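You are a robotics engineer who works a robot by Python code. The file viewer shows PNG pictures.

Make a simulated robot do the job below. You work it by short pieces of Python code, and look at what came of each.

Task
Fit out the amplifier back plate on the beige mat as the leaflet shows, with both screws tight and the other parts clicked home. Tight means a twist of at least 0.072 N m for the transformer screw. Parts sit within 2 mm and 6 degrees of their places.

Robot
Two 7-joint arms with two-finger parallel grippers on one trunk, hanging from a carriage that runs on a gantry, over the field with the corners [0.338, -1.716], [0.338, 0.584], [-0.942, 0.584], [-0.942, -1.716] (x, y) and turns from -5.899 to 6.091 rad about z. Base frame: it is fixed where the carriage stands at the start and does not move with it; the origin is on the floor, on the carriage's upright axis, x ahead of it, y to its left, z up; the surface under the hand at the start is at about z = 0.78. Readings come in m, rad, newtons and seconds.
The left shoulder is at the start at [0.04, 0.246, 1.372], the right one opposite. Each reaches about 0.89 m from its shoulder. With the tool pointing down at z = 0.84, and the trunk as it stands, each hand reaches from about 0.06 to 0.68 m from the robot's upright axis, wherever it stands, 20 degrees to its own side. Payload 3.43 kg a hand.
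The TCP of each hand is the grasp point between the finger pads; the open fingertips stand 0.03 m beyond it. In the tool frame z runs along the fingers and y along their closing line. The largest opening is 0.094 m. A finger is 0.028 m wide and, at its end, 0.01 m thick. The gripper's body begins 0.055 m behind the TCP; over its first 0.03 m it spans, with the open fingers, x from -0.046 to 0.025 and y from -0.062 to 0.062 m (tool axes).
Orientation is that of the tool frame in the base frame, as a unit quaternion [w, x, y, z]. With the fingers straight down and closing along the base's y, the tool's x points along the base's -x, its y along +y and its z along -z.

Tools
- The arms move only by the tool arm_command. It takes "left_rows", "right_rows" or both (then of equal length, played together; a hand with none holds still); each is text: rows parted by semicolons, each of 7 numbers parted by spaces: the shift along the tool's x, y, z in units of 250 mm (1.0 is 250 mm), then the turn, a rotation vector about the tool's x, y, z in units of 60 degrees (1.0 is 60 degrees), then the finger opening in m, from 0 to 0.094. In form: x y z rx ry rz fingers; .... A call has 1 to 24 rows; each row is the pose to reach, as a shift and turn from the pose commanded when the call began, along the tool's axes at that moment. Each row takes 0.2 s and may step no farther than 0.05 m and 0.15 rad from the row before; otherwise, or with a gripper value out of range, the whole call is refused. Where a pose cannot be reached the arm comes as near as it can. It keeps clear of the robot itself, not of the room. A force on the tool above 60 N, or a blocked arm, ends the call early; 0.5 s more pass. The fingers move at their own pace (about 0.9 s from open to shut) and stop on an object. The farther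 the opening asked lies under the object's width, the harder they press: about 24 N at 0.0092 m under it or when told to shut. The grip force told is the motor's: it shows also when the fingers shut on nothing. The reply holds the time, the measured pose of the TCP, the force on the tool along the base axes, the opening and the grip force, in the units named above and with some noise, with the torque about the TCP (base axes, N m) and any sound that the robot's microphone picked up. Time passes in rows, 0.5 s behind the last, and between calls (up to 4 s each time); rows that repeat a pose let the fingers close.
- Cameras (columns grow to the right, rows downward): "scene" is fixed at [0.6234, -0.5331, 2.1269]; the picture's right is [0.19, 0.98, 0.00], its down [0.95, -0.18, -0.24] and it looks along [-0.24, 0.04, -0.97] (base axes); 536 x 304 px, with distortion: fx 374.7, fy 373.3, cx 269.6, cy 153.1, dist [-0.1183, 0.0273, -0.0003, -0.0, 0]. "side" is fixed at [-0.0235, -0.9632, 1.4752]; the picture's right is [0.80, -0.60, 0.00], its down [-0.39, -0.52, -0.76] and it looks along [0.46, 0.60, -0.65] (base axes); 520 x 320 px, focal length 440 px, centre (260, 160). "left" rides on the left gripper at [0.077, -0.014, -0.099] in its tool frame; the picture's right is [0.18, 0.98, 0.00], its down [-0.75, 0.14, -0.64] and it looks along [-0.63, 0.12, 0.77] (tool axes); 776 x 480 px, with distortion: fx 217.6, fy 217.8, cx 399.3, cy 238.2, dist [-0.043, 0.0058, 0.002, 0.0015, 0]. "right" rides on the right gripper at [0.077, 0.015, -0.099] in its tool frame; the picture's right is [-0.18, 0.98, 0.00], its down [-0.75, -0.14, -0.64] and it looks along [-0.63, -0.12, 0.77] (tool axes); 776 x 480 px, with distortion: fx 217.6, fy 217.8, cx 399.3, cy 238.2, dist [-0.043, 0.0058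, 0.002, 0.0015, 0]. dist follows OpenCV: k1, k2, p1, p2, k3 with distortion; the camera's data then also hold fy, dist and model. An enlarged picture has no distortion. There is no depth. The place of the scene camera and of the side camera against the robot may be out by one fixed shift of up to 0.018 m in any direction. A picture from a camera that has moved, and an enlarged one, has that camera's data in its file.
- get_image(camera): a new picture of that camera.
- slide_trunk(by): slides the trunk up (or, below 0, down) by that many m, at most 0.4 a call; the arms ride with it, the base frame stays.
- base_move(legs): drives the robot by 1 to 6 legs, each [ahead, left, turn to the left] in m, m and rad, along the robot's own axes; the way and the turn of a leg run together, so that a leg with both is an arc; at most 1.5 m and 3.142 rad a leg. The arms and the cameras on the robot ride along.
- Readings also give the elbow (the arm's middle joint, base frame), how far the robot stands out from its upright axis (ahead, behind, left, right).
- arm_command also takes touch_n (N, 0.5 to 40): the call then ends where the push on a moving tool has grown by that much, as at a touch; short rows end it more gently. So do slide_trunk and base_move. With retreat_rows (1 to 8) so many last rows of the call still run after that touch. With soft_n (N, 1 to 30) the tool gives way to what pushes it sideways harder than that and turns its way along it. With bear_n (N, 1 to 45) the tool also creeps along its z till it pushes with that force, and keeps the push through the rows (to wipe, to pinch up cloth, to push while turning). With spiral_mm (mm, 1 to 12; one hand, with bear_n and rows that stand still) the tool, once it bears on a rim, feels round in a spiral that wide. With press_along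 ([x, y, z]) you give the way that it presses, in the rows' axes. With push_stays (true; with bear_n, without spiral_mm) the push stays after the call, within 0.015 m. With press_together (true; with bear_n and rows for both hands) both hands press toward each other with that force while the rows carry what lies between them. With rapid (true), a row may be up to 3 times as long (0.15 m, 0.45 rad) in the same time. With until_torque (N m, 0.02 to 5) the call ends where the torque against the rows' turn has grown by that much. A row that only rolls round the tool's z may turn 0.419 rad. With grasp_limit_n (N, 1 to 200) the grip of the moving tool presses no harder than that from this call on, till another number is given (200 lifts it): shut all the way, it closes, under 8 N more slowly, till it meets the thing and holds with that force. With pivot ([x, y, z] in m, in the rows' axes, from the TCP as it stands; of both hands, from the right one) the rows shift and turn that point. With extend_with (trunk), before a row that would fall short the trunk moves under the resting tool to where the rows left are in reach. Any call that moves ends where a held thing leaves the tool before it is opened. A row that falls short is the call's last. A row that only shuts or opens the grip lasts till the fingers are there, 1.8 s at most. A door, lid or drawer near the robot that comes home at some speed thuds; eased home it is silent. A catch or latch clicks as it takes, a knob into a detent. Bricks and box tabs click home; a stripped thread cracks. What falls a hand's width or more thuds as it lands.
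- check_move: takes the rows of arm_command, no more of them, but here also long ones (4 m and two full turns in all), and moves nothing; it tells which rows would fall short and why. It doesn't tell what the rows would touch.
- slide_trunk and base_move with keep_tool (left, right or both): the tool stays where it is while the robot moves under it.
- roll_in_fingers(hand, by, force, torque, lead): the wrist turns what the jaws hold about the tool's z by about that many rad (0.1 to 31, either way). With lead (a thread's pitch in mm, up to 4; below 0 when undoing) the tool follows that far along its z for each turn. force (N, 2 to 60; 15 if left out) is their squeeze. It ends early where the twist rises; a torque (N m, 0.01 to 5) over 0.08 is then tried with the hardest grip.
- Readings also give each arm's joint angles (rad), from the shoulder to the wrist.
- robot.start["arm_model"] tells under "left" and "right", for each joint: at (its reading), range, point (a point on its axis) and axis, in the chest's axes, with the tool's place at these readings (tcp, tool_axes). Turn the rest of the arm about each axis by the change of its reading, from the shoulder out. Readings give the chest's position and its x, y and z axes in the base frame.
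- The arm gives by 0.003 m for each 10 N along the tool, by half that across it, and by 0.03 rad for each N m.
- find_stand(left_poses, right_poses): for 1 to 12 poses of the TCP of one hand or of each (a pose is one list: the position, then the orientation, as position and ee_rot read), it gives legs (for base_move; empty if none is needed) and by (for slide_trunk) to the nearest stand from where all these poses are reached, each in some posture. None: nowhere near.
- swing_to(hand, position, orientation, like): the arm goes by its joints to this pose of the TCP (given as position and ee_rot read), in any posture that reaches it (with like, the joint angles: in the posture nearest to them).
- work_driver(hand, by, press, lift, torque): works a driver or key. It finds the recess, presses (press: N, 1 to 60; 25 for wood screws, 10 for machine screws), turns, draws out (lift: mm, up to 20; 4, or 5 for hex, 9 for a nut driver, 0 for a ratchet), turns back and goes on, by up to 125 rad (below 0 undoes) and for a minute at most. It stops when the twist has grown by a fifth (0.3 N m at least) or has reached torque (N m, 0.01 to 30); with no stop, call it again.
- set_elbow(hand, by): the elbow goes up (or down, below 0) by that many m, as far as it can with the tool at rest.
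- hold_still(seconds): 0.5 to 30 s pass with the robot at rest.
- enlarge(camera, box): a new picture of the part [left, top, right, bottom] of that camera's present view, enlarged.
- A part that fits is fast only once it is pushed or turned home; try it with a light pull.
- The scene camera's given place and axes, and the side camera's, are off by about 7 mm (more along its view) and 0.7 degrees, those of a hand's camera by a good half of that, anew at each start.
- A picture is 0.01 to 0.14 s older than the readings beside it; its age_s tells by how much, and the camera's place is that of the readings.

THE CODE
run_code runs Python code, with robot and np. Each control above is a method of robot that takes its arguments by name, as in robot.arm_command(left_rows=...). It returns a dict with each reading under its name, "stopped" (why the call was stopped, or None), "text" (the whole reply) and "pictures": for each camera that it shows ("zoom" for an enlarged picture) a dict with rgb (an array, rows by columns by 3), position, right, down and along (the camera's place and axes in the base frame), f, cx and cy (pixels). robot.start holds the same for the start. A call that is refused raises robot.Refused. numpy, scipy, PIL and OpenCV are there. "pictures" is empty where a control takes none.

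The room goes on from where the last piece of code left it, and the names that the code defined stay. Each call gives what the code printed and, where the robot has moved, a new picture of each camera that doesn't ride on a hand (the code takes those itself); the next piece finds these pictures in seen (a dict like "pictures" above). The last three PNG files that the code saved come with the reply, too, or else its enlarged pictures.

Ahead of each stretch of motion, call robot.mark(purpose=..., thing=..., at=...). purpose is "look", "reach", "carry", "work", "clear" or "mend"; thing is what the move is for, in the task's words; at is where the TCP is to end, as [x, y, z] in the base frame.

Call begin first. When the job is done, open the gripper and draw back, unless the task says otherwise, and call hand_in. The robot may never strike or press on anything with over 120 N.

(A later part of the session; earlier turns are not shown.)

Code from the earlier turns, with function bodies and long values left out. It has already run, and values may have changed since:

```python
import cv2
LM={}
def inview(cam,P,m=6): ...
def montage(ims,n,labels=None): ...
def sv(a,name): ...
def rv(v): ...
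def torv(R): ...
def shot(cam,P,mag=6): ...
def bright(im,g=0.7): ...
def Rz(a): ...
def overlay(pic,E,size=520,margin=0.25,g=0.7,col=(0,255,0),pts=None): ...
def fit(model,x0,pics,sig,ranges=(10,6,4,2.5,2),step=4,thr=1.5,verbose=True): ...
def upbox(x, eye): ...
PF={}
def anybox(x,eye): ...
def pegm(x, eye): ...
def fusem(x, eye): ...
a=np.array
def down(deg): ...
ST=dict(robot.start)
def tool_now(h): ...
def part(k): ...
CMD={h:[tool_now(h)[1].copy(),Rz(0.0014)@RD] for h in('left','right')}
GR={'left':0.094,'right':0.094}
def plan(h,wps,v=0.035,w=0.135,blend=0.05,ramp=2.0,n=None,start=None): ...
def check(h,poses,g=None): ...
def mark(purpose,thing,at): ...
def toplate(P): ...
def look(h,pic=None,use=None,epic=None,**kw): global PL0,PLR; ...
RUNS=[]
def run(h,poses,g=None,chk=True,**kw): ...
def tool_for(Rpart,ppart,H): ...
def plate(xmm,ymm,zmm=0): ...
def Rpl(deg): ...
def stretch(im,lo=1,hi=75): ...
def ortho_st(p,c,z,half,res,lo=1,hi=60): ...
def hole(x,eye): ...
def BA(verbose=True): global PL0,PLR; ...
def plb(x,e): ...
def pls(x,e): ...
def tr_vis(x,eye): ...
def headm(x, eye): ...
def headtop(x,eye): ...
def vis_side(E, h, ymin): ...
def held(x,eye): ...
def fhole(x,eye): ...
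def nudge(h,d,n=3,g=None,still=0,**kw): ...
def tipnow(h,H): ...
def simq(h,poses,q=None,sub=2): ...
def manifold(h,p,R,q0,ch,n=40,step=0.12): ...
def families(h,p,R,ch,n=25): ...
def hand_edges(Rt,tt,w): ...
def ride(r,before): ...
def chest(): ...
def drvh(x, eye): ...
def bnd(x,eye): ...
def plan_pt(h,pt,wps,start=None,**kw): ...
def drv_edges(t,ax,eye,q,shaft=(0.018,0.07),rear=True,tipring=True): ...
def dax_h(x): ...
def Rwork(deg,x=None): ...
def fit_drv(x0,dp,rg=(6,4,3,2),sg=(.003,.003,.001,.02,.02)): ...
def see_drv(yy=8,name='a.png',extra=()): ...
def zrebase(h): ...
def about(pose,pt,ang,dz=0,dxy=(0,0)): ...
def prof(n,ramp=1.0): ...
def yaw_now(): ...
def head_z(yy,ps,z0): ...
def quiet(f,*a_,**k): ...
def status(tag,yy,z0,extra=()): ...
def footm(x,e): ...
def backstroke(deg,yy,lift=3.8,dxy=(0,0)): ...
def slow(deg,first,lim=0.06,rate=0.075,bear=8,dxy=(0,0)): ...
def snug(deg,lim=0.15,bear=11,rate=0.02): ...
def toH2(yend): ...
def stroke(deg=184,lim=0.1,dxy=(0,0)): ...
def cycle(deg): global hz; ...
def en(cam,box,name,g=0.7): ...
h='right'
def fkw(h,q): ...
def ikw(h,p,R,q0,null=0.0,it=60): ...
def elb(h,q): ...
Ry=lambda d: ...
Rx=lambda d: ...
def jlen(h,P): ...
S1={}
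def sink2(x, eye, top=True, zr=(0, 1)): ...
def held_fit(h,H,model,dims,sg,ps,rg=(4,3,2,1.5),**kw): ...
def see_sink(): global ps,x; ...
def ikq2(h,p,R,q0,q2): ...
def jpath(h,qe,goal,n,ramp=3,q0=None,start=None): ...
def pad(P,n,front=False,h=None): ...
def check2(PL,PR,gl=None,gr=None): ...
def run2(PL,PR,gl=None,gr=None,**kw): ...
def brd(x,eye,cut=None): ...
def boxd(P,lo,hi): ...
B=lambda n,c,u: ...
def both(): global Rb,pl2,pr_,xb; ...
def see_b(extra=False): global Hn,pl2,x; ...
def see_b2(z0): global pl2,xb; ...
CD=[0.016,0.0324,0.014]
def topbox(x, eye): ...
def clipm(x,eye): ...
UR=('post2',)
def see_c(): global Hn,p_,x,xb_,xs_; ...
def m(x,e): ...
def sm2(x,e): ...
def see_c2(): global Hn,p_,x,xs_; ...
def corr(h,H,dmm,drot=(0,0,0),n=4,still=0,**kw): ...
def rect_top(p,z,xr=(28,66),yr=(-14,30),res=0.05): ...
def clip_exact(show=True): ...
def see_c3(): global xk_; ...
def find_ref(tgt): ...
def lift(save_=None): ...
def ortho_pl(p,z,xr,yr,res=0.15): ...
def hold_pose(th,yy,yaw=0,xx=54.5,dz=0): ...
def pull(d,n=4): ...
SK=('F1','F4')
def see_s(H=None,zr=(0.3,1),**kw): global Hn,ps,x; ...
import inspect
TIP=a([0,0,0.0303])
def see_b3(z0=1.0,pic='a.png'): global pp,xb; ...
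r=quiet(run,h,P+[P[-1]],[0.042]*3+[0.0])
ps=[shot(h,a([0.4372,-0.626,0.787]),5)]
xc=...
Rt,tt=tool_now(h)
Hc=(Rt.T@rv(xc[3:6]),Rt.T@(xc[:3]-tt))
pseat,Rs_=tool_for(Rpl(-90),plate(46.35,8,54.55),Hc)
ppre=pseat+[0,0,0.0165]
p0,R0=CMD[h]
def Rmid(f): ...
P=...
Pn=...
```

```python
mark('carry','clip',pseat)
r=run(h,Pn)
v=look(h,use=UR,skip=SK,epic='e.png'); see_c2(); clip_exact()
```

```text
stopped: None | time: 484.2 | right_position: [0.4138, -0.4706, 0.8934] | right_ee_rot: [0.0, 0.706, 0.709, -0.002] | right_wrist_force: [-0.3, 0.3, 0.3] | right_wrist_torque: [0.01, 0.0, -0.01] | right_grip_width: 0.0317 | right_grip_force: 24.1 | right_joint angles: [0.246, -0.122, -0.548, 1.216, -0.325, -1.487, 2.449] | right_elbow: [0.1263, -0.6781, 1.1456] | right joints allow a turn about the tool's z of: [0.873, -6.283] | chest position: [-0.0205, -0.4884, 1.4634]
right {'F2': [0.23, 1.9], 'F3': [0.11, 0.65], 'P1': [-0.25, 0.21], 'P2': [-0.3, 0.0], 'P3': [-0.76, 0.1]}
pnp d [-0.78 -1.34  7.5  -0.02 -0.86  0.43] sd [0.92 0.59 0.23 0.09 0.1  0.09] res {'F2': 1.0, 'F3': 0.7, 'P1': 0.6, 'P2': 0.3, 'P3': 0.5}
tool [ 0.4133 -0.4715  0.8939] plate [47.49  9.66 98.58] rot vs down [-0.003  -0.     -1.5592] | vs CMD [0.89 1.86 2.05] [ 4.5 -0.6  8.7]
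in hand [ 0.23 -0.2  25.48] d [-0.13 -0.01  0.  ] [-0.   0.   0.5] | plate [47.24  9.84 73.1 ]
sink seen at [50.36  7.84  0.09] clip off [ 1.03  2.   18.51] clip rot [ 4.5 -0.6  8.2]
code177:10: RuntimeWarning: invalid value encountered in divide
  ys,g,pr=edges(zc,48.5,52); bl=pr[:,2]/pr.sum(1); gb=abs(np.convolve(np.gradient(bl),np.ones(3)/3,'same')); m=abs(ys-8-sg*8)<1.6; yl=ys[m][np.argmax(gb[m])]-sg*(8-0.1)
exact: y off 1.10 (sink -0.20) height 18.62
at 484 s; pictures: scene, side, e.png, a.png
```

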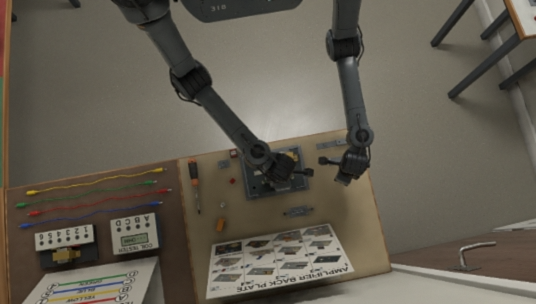

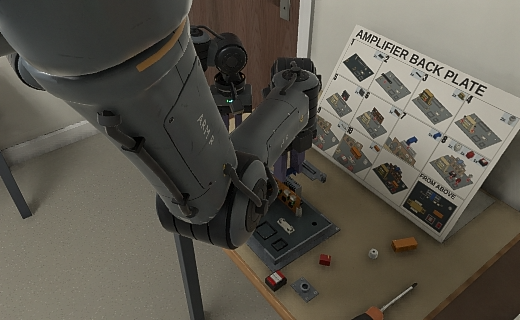

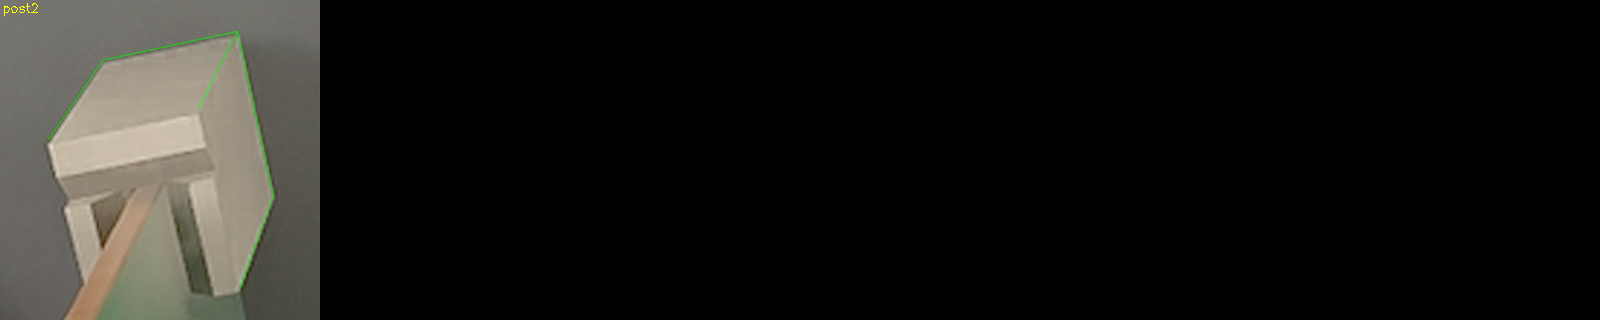

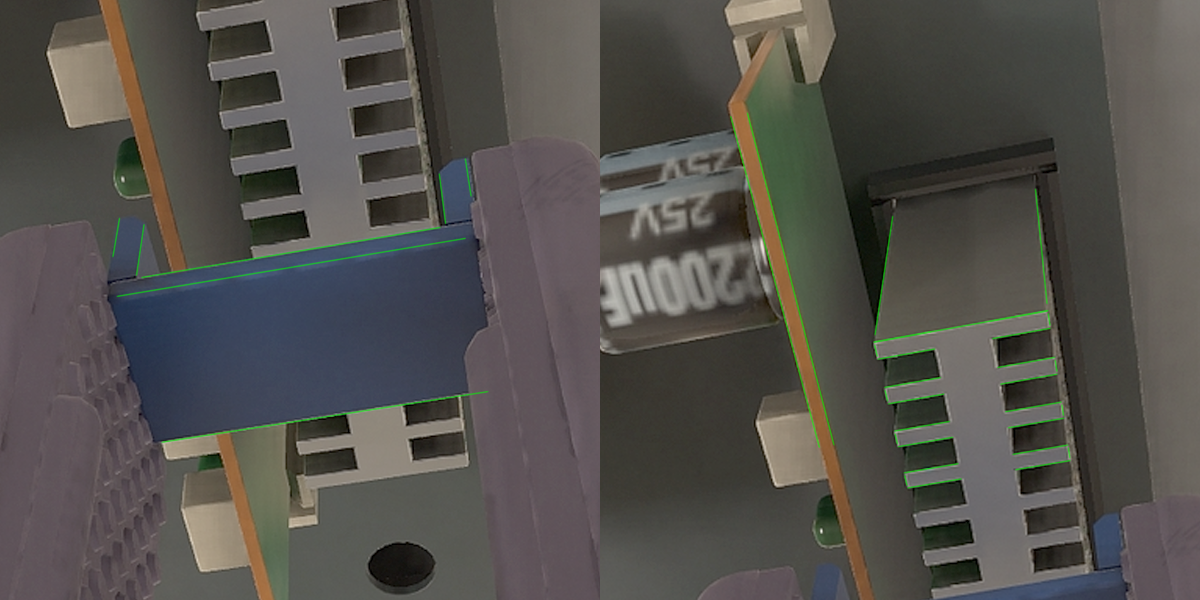

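```python
r=quiet(corr,h,Hc,[-0.9,-1.6,-5.0],[-2,0,-5],n=4); print(r['stopped'],r['right_wrist_force'])
v=look(h,use=UR,skip=SK); see_c2()
```

```text
None [0.7, -0.2, 0.0]
right {'F2': [-1.92, 0.04], 'P1': [-0.9, -0.28], 'P2': [-0.82, -0.3], 'P3': [-0.85, -0.55]}
pnp d [-0.68 -1.79  0.8   0.62  0.12 -1.13] sd [0.88 0.64 0.23 0.1  0.09 0.09] res {'F2': 0.9, 'P1': 0.7, 'P2': 0.7, 'P3': 0.6}
tool [ 0.4112 -0.4744  0.8876] plate [45.42  6.79 92.26] rot vs down [-0.0095 -0.0046 -1.5729] | vs CMD [-0.28  0.54  0.73] [-0.5  0.5  0. ]
in hand [ 0.33 -0.17 25.48] d [-0.04  0.01  0.  ] [-0.   0.   0.1] | plate [45.17  6.89 66.78]
sink seen at [50.35  7.83  0.1 ] clip off [-1.03 -0.94 12.18] clip rot [-2.5  0.5 -5.1]
at 485 s; pictures: scene, side, a.png
```

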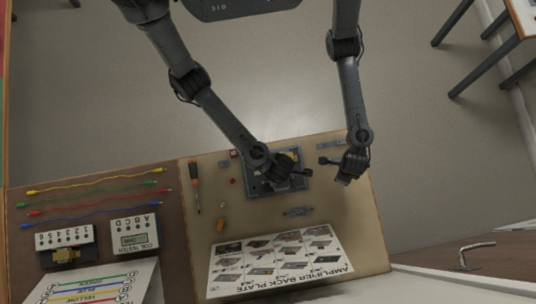

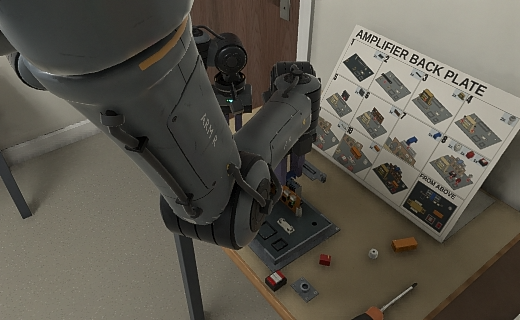

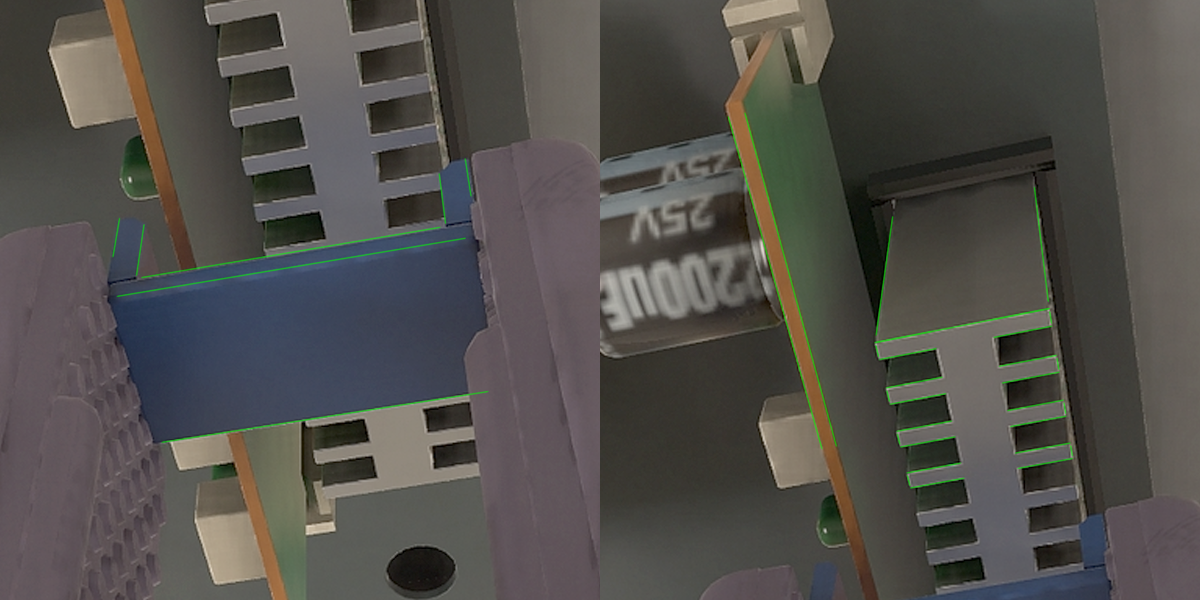

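```python
p0,R0=CMD[h]; R1=Rz(0.002)@R0
P=plan(h,[(p0+a([0.55,0.4,-0.6])/1000,R1),(p0+a([0.6,0.4,-9.0])/1000,R1)],n=5,ramp=1.5,blend=0.001)
r=quiet(run,h,P,touch_n=4); print(r['stopped'],r['right_wrist_force'],r.get('heard'))
v=look(h,use=UR,skip=SK); see_c2(); clip_exact()
```

```text
None [-0.2, -0.2, -1.5] None
right {'F2': [-1.28, 0.98], 'P1': [-0.89, 0.63], 'P2': [-0.84, 0.61], 'P3': [-0.87, 0.48]}
pnp d [-0.56 -0.9   1.15  0.58 -0.29 -0.74] sd [0.85 0.56 0.24 0.08 0.08 0.09] res {'F2': 1.2, 'P1': 0.9, 'P2': 0.6, 'P3': 0.5}
tool [ 0.4127 -0.4746  0.8792] plate [46.9   6.55 83.93] rot vs down [-0.0107 -0.0045 -1.5734] | vs CMD [ 0.6  -0.11  1.4 ] [-1.2  1.4 -2.4]
in hand [ 0.35 -0.24 25.48] d [-0.01 -0.06  0.  ] [-0.   0.   0.1] | plate [46.56  6.65 58.45]
sink seen at [50.32  7.85  0.09] clip off [ 0.38 -1.2   3.86] clip rot [-3.2  1.4 -5.6]
exact: y off -1.25 (sink -0.20) height 3.97
at 487 s; pictures: scene, side, a.png
```

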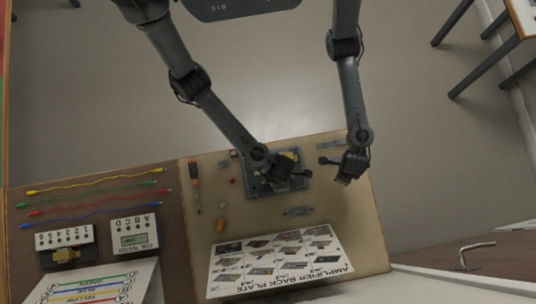

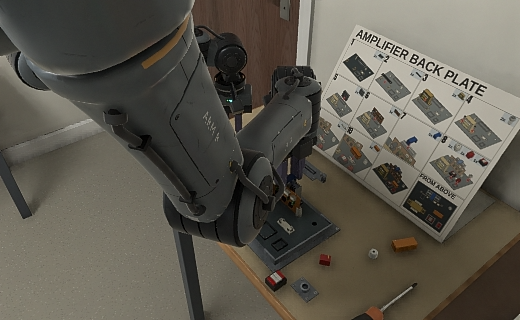

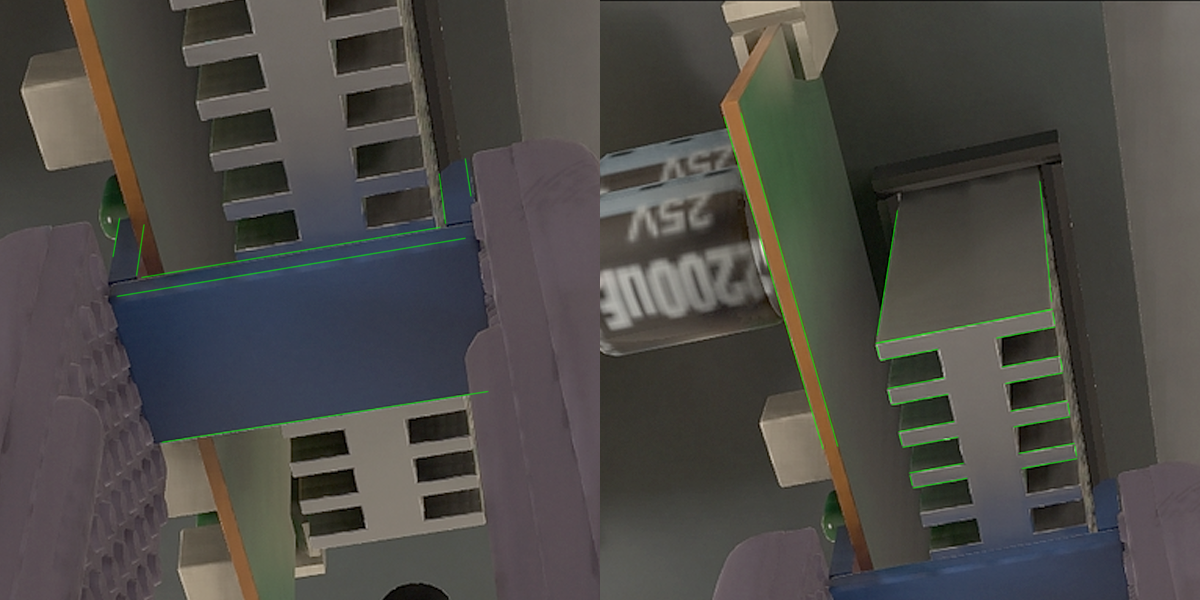

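```python
mark('work','clip',pseat)
p0,R0=CMD[h]; R1=Rz(0.002)@R0
P=plan(h,[(p0+a([-0.1,0.85,-1.0])/1000,R1),(p0+a([-0.1,0.9,-7.5])/1000,R1)],n=6,ramp=1.5,blend=0.001)
r=run(h,P,touch_n=14)
v=look(h,use=UR,skip=SK); see_c2(); clip_exact()
```

```text
stopped: stopped in row 6 (right hand): the force on the tool changed by as much as was asked; the commanded pose now lies on the row's line, as far along as the tool got | time: 488.7 | right_position: [0.4127, -0.4739, 0.8759] | right_ee_rot: [0.001, 0.709, 0.705, -0.006] | right_wrist_force: [-1.2, -2.4, 0.4] | right_wrist_torque: [0.05, 0.1, -0.06] | right_grip_width: 0.0317 | right_grip_force: 23.7 | right_joint angles: [0.269, -0.113, -0.567, 1.143, -0.356, -1.431, 2.501] | right_elbow: [0.133, -0.6792, 1.144] | right joints allow a turn about the tool's z of: [0.873, -6.283] | chest position: [-0.0205, -0.4886, 1.4637] | heard: snap | stopped in row 6 (right hand): the force on the tool changed by as much as was asked; the commanded pose now lies on the row's line, as far along as the tool got
right {'F2': [-0.86, 1.17], 'P1': [-0.92, 0.77], 'P2': [-0.95, 0.73], 'P3': [-1.04, 0.72]}
pnp d [-0.21 -0.6   1.76  0.39 -0.3  -0.34] sd [0.8  0.54 0.21 0.08 0.07 0.08] res {'F2': 0.3, 'P1': 0.1, 'P2': 0.2, 'P3': 0.9}
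tool [ 0.4125 -0.4736  0.8751] plate [46.74  7.59 79.83] rot vs down [-0.0118 -0.0018 -1.5745] | vs CMD [0.54 0.03 4.8 ] [-0.2  3.8 -5.6]
in hand [ 0.38 -0.22 25.48] d [ 0.02 -0.04  0.  ] [ 0.   0.  -0.5] | plate [46.36  7.75 54.34]
sink seen at [50.59  8.12  0.08] clip off [-0.09 -0.37 -0.24] clip rot [-2.2  3.8 -6.1]
exact: y off -0.40 (sink 0.10) height -0.13
at 489 s; pictures: scene, side, a.png
```

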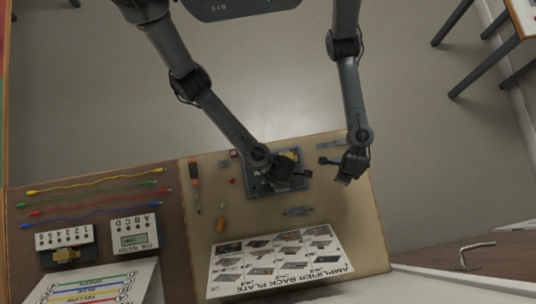

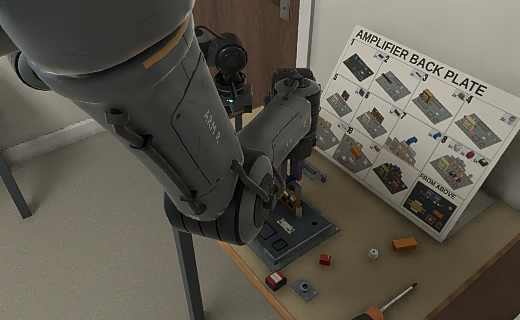

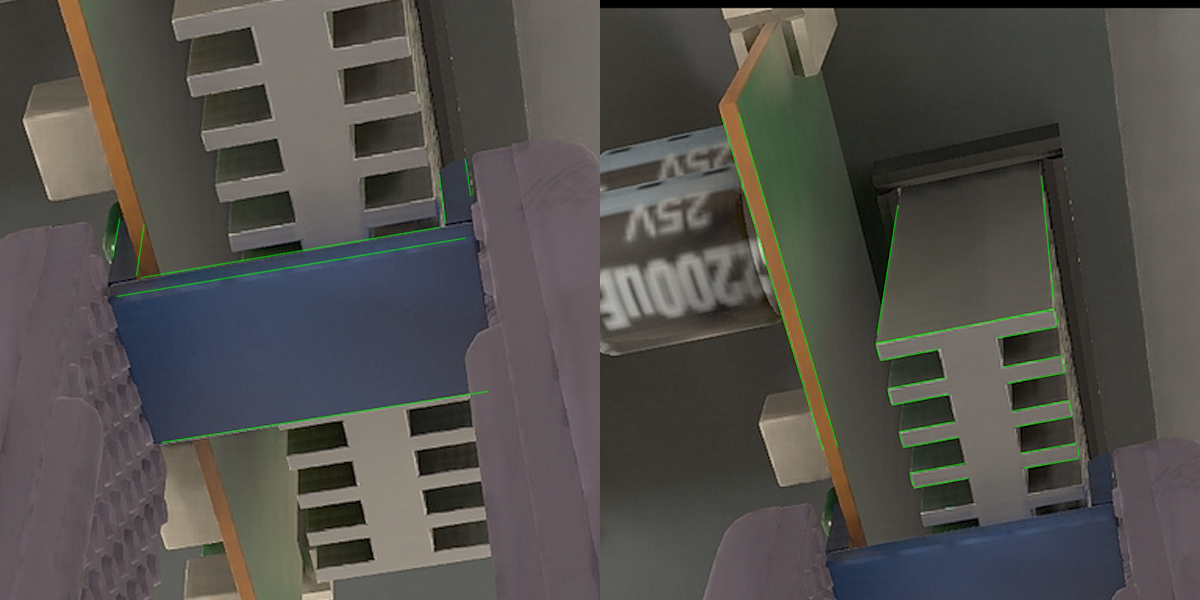

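```python
zrebase(h)
r=quiet(nudge,h,[0,0,1.2],n=2,still=2); print(r['time'],r['stopped'],r.get('heard'),r['right_mean force'],r['right_wrist_torque'])
v=look(h,use=UR,skip=SK); see_c2()
print([k for k in S1.keys()]); print(PF)
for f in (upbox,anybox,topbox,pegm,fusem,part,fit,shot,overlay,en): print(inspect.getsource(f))
```

```text
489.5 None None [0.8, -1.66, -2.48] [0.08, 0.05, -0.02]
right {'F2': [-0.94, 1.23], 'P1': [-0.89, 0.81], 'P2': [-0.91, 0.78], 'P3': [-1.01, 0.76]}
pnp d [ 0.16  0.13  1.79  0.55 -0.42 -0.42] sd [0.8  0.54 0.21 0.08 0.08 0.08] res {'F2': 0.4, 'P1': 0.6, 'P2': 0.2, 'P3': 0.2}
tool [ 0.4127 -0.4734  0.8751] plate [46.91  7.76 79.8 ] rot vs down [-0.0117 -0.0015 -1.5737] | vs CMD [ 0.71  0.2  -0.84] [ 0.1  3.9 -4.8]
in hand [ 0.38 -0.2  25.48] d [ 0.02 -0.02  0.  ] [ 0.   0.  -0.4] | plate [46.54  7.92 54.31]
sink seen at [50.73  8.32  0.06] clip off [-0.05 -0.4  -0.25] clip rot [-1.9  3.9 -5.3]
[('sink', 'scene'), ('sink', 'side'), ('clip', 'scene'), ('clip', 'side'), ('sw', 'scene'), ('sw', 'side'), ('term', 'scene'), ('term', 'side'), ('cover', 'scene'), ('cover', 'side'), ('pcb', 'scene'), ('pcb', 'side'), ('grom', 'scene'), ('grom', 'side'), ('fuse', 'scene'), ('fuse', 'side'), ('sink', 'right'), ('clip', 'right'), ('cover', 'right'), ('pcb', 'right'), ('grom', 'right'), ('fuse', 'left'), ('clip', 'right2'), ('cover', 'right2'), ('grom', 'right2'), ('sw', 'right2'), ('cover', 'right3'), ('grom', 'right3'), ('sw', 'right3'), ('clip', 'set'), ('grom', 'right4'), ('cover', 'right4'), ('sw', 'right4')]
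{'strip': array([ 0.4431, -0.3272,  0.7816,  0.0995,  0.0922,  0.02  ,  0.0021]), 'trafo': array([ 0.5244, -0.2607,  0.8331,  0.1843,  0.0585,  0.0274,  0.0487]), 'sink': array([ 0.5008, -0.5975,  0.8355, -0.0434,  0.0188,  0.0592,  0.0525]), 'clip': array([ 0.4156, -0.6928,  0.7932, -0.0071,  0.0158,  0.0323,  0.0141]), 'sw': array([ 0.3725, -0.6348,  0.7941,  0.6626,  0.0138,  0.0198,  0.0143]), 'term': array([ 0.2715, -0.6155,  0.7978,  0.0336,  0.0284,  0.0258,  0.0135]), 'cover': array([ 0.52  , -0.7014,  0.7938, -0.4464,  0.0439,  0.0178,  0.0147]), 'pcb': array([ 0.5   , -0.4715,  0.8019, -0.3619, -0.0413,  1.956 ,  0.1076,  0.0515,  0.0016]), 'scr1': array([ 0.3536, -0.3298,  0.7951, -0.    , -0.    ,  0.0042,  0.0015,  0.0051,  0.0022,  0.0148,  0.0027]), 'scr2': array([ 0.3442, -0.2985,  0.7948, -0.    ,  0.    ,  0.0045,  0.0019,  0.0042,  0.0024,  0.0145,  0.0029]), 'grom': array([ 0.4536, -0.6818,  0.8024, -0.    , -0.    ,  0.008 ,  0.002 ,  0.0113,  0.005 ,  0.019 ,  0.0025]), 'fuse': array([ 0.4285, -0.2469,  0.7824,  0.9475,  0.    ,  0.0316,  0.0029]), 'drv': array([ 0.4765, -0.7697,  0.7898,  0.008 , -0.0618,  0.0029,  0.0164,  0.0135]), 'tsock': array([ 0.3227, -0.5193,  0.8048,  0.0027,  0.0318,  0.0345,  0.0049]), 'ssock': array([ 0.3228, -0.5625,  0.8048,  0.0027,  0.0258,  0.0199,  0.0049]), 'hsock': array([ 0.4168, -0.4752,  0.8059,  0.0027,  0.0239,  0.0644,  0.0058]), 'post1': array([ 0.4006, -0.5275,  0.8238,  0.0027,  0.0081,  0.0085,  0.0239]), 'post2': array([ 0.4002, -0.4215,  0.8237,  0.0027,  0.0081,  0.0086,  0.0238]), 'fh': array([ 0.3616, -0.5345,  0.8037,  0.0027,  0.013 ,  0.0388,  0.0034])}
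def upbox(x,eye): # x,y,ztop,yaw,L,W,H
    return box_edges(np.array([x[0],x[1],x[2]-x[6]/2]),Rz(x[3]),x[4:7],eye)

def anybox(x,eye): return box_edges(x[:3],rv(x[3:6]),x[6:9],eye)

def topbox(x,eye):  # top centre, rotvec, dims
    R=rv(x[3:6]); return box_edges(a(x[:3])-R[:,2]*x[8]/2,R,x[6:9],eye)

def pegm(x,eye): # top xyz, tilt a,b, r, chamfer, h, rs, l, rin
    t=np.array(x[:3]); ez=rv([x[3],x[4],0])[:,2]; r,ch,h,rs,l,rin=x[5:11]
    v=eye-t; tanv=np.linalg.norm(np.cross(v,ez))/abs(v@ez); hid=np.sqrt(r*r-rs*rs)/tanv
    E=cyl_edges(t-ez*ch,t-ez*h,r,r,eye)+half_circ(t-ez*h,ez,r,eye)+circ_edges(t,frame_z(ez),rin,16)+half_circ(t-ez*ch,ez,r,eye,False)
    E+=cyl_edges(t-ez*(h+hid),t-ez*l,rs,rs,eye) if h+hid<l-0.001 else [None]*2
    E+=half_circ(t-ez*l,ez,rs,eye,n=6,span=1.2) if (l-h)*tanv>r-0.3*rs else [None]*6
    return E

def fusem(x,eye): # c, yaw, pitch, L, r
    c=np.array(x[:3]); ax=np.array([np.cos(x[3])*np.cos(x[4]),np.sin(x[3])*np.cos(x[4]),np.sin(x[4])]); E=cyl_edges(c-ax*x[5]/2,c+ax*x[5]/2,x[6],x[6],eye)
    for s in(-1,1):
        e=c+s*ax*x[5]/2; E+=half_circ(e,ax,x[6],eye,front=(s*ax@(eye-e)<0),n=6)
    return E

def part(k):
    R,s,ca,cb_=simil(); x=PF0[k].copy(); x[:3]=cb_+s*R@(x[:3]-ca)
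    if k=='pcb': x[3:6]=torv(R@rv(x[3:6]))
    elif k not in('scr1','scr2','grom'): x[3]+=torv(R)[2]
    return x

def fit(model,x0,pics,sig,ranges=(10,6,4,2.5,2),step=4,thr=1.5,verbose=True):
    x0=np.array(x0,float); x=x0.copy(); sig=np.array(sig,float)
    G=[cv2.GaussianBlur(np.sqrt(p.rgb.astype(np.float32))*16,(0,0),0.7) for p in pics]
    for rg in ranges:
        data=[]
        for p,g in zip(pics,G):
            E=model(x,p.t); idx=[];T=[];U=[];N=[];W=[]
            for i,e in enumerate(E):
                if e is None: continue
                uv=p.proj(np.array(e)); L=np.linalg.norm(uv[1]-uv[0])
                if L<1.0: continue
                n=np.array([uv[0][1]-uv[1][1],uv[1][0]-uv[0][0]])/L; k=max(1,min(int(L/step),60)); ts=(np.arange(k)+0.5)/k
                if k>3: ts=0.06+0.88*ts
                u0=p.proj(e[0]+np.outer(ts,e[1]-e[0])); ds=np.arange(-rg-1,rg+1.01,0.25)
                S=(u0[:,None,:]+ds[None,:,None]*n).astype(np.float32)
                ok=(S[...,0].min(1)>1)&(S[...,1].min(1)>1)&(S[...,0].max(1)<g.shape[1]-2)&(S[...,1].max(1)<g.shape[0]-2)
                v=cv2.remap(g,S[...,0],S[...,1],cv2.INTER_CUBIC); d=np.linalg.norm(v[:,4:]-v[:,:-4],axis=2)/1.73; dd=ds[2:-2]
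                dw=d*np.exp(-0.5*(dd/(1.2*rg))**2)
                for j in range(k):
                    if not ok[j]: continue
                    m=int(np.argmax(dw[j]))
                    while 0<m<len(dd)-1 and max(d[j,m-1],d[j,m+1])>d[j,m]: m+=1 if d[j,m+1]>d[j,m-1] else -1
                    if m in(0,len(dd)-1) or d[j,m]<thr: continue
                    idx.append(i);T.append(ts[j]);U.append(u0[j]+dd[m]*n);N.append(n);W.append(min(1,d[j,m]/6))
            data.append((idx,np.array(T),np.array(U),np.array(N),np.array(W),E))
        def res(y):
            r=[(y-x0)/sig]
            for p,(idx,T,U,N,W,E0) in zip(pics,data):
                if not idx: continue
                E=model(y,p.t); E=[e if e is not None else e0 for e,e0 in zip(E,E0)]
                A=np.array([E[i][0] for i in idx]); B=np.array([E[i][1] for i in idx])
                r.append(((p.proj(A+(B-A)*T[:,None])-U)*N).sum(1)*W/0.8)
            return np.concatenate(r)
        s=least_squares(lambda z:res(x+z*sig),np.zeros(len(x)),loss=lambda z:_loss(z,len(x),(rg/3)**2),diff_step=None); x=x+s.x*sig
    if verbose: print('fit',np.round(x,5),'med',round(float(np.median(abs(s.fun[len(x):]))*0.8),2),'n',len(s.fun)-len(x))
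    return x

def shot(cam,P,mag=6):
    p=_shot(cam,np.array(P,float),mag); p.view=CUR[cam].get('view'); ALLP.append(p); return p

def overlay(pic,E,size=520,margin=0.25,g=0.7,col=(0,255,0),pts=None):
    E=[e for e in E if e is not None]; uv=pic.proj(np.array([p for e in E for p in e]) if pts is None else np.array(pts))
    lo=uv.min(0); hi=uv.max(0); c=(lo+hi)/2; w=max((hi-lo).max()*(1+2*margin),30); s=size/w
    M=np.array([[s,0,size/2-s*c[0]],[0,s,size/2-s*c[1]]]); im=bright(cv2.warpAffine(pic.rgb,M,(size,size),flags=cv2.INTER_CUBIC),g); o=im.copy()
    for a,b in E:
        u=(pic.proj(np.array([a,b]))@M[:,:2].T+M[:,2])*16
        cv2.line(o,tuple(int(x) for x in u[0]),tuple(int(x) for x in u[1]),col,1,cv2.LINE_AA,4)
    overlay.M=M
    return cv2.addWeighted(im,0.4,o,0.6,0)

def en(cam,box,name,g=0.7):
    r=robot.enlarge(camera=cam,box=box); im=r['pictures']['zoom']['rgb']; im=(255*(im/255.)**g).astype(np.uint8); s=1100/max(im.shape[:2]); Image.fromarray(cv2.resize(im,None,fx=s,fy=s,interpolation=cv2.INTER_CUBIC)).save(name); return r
at 490 s; pictures: scene, side, a.png
```

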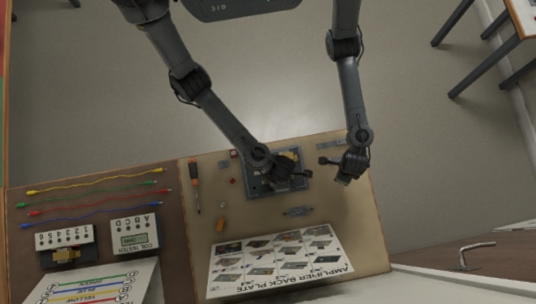

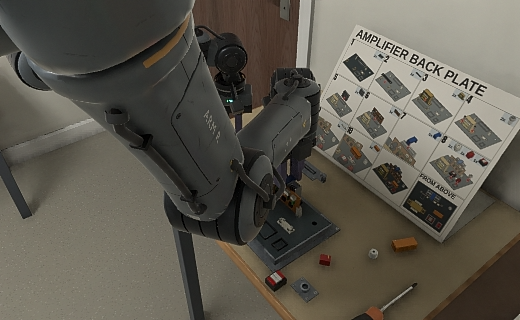

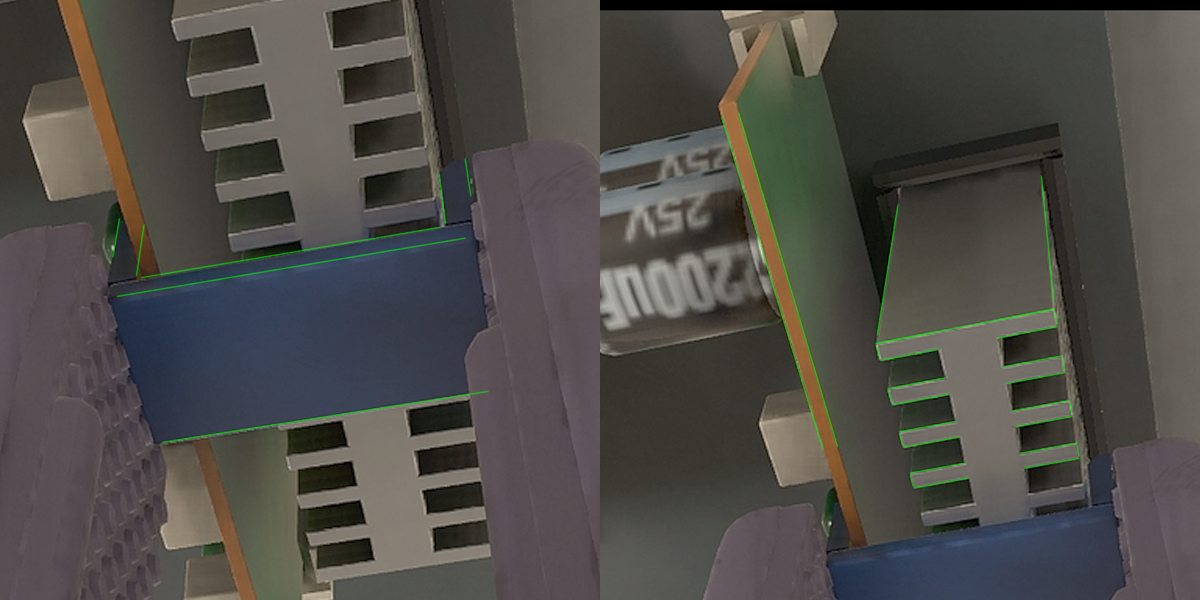

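```python
ims=[]
for box in ([440,150,490,200],[400,180,456,236],[335,128,385,178],[367,152,420,205]):
    r=robot.enlarge(camera='side',box=box); ims.append(cv2.resize(bright(r['pictures']['zoom']['rgb'],0.7),(700,700),interpolation=cv2.INTER_CUBIC))
sv(montage(ims,2),'a.png')
S1['term','side2']=shot('side',a([0.2705,-0.6143,0.79]),6); S1['term','scene2']=shot('scene',a([0.2705,-0.6143,0.79]),6)
out=[]
ks=[k for k in S1 if k[0]=='grom']; x0=PF['grom'].copy(); x0[:3]=[0.4526,-0.681,0.798]; x0[9]=0.0185
xg=fit(pegm,x0,[S1[k] for k in ks],[.002,.002,.001,1e-4,1e-4,.0003,.0005,.001,.0003,.001,.0005],(8,5,3,2))
out+=[overlay(S1[k],pegm(xg,S1[k].t),300,0.3) for k in ks]
ks=[k for k in S1 if k[0]=='sw']
xw=fit(upbox,PF['sw'],[S1[k] for k in ks],[.002,.002,.001,.05,.0005,.0005,.0005],(8,5,3,2))
out+=[overlay(S1[k],upbox(xw,S1[k].t),300,0.3) for k in ks]
ks=[k for k in S1 if k[0]=='cover']
xv=fit(upbox,PF['cover'],[S1[k] for k in ks],[.002,.002,.001,.05,.0005,.0005,.0005],(8,5,3,2))
out+=[overlay(S1[k],upbox(xv,S1[k].t),300,0.3) for k in ks]
sv(montage(out,6),'b.png')
ks=[('term','side2'),('term','scene2')]
xt=a([0.2705,-0.6143,0.7935,0.03,0.030,0.026,0.014])
sv(montage([overlay(S1[k],upbox(xt,S1[k].t),700,0.3) for k in ks],2),'c.png')
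```

```text
fit [ 0.4527 -0.6811  0.7975  0.      0.      0.0081  0.002   0.0111  0.005   0.0185  0.0026] med 0.37 n 551
fit [ 0.3724 -0.6348  0.7941  0.6667  0.0139  0.0199  0.0141] med 0.32 n 658
fit [ 0.5202 -0.7014  0.7935 -0.4426  0.045   0.0182  0.0137] med 0.47 n 1243
at 490 s; pictures: a.png, b.png, c.png
```

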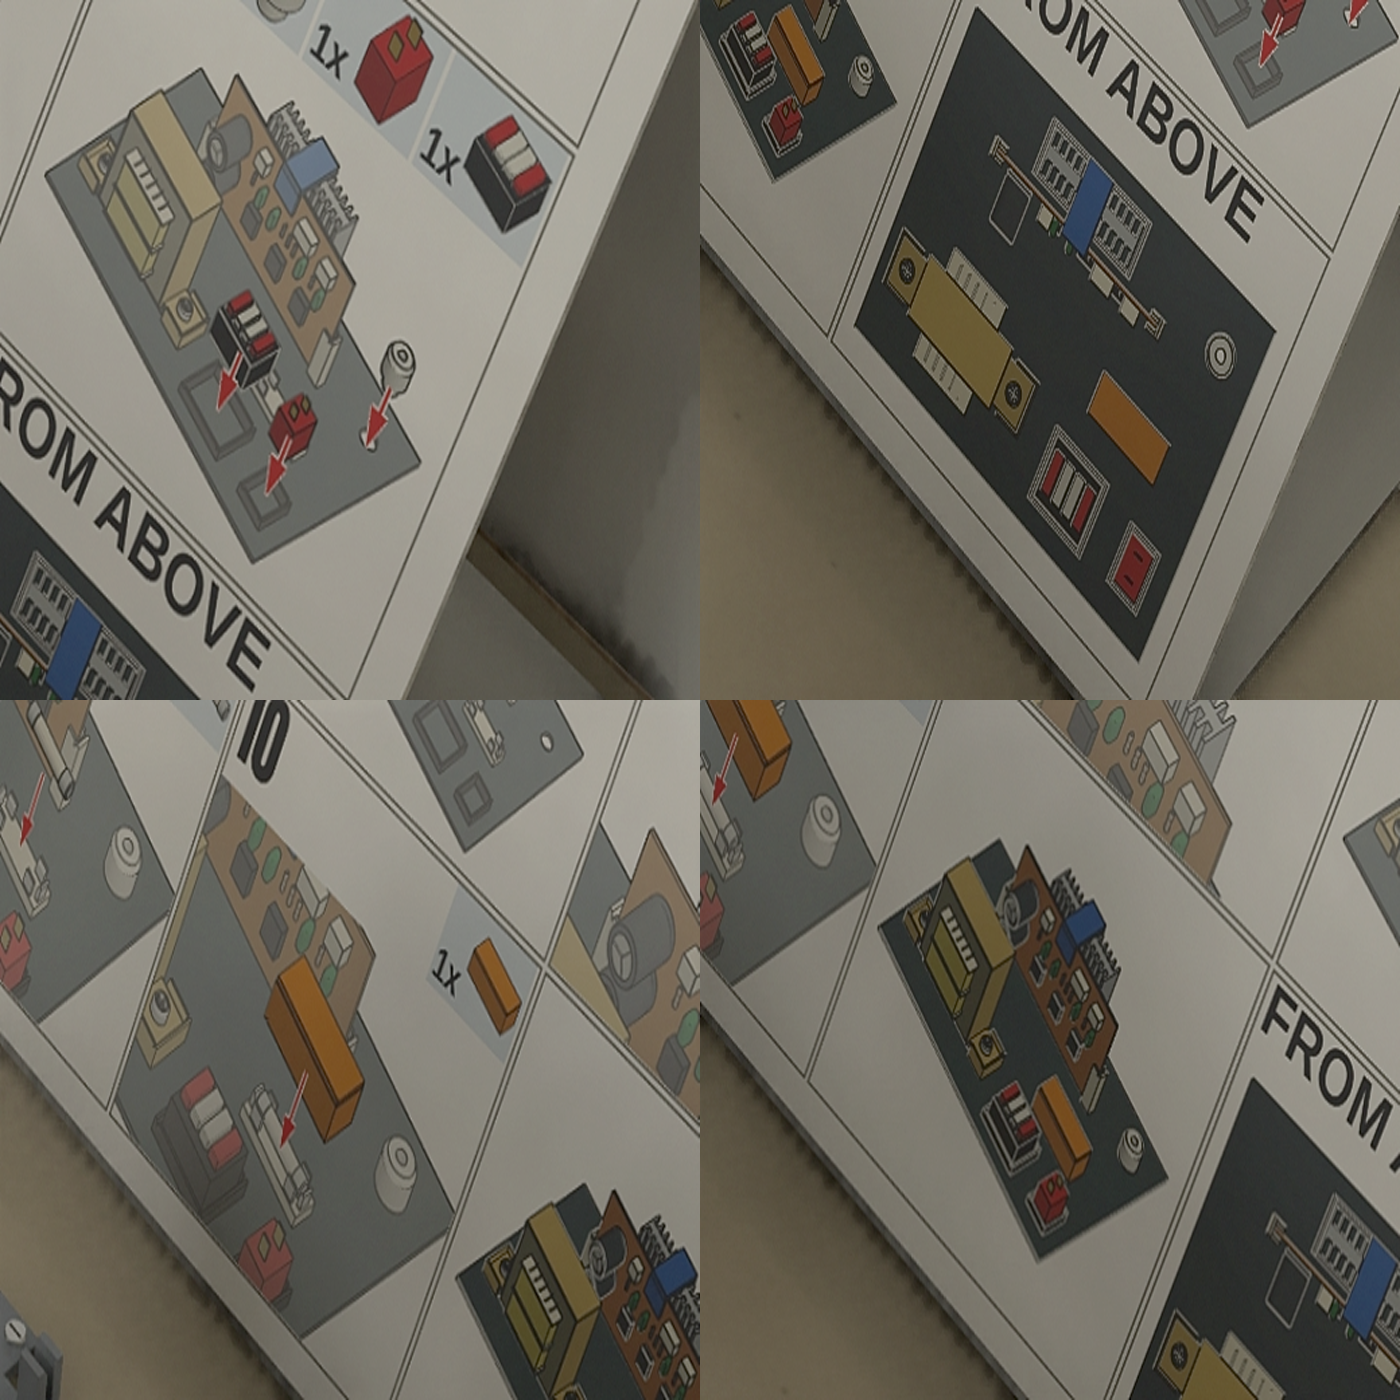

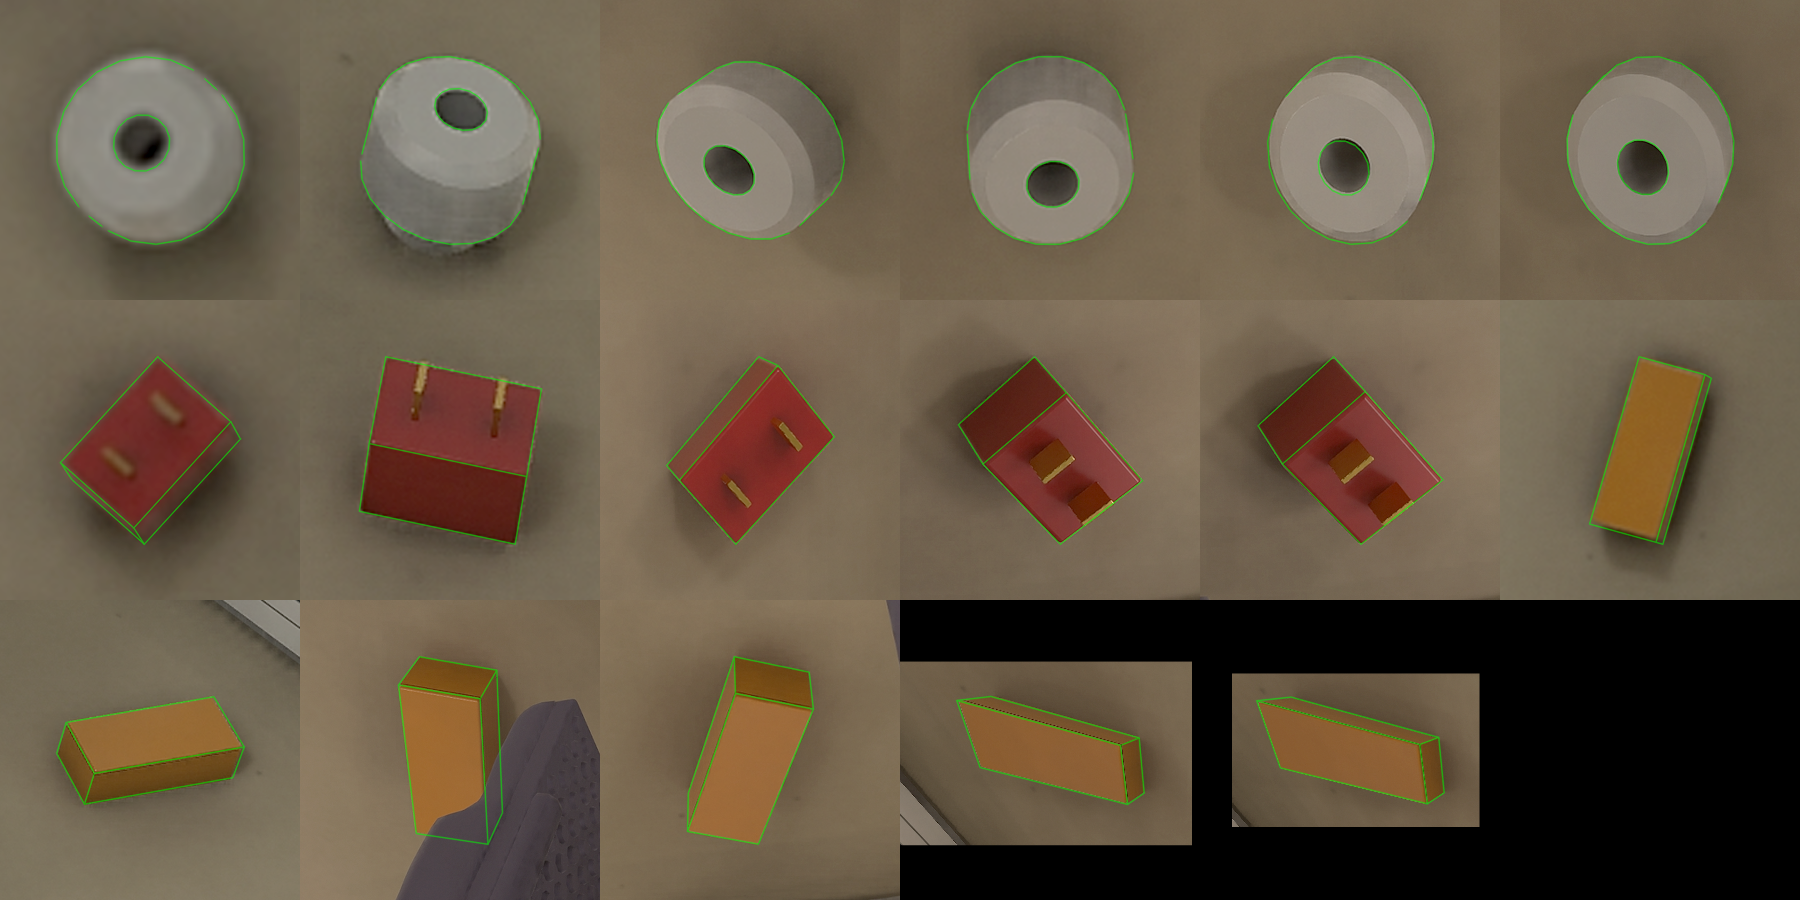

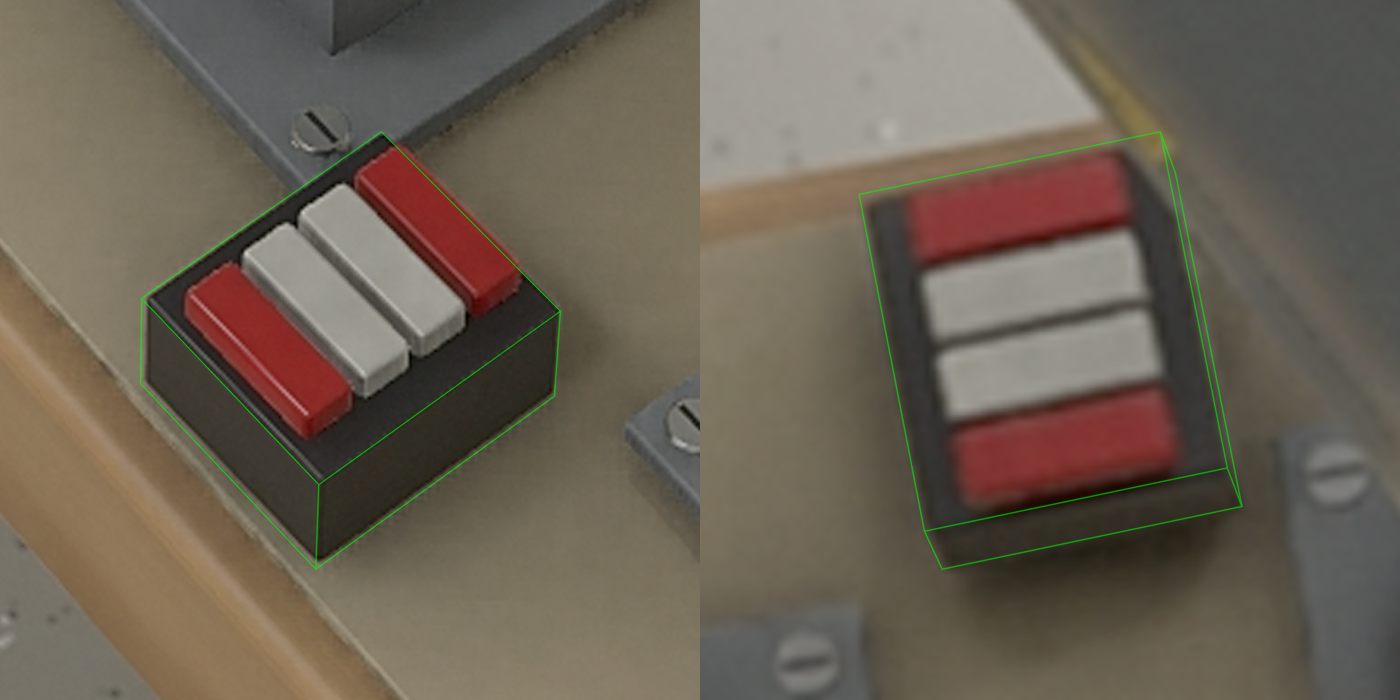

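```python
p0,R0=CMD[h]
mark('clear','clip',p0+[0,0,0.02])
q=(p0+a([0.0,-0.3,-0.6])/1000,R0)
r=quiet(run,h,[q,q],[GR[h],0.039]); print(r['time'],r['right_grip_width'],r['right_wrist_force'],r.get('heard'))
Rg=down(-90); pg=a([xg[0],xg[1],xg[2]-0.0083])-Rg@TIP
mark('reach','grommet',pg)
p0,R0=CMD[h]
P=plan(h,[(p0+[0,-0.003,0.024],R0),(a([0.435,-0.58,p0[2]+0.018]),Rg),(pg+[0,0.002,0.045],Rg),(pg+[0,0,0.013],Rg)],v=0.028,blend=0.025)
print(len(P),[np.round(toplate(p+R@TIP),1).tolist() for p,R in P])
r=run(h,P,[0.039]*3+[0.026]*(len(P)-3))
v=look(h,pic='e.png',skip=SK)
ps=[shot(h,xg[:3]-[0,0,0.006],5),shot('side',xg[:3],6)]
xg2=fit(pegm,xg,ps[:1],[.002,.002,.0001,1e-4,1e-4]+[1e-7]*6,(10,6,3,2,1.5))
Rt,tt=tool_now(h); print('tip',np.round(tt+Rt@TIP,4))
sv(montage([overlay(p,pegm(xg2,p.t),600,1.0) for p in ps],2),'a.png')
print({k:np.round(toplate(v_),1).tolist() for k,v_ in LM.items()})
```

```text
490.6 0.0391 [1.1, -0.1, 0.4] None
12 [[46.1, 6.2, 56.1], [47.8, -3.1, 70.9], [53.3, -27.9, 71.9], [58.9, -52.8, 70.4], [64.5, -77.7, 68.9], [69.7, -102.4, 65.7], [74.3, -126.9, 59.6], [78.6, -151.1, 52.5], [83.0, -175.3, 45.4], [86.6, -196.1, 31.9], [87.1, -199.5, 13.2], [87.1, -199.9, 6.9]]
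stopped: None | time: 493.4 | right_position: [0.4522, -0.6807, 0.8324] | right_ee_rot: [-0.002, 0.707, 0.707, -0.001] | right_wrist_force: [-0.4, 0.2, 0.2] | right_wrist_torque: [-0.01, 0.01, -0.01] | right_grip_width: 0.0258 | right_grip_force: 0.2 | right_joint angles: [0.234, 0.087, -0.192, 1.11, -0.499, -1.295, 2.222] | right_elbow: [0.1243, -0.7586, 1.1392] | right joints allow a turn about the tool's z of: [1.92, -6.283] | chest position: [-0.0205, -0.4884, 1.4637]
right {'G1': [-1.86, -0.7], 'G2': [-1.82, -0.76], 'G3': [-1.8, -0.71], 'G4': [-1.84, -0.75]}
pnp d [ 0.16 -0.35  0.07  0.67  0.15 -0.4 ] sd [0.84 0.87 0.78 0.21 0.14 0.23] res {'G1': 0.8, 'G2': 0.5, 'G3': 0.3, 'G4': 0.3}
tool [ 0.4517 -0.6811  0.8315] plate [  86.03 -199.95   36.22] rot vs down [-0.0005  0.0042 -1.5716] | vs CMD [-1.02 -0.07 -0.94] [ 2.4  3.  -0.8]
fit [ 0.4526 -0.6813  0.7975  0.      0.      0.0081  0.002   0.0111  0.005   0.0185  0.0026] med 0.21 n 89
tip [ 0.4516 -0.6811  0.8012]
{'F1': [-80.9, -111.0, -10.6], 'F2': [-81.0, 110.9, -10.6], 'F3': [80.9, 111.0, -10.6], 'F4': [81.1, -111.1, -10.6], 'H1': [-34.0, 8.0, -0.0], 'H2': [-34.0, 83.9, 0.0], 'H3': [46.1, -79.9, -0.0], 'G1': [-72.8, -192.1, -11.6], 'G2': [-72.9, -158.0, -11.6], 'G3': [-52.9, -158.0, -11.6], 'G4': [-52.8, -192.1, -11.6], 'S1': [-66.1, 258.8, -2.0], 'S2': [-66.1, 284.8, -2.0], 'P1': [144.0, 89.0, -11.6], 'P2': [170.0, 89.0, -11.6], 'P3': [170.0, 31.0, -11.6], 'b1': [-341.8, 520.4, -859.9], 'b2': [-341.8, 502.6, -859.9], 'c1': [-352.4, 481.9, -765.7]}
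at 493 s; pictures: scene, side, e.png, a.png
```

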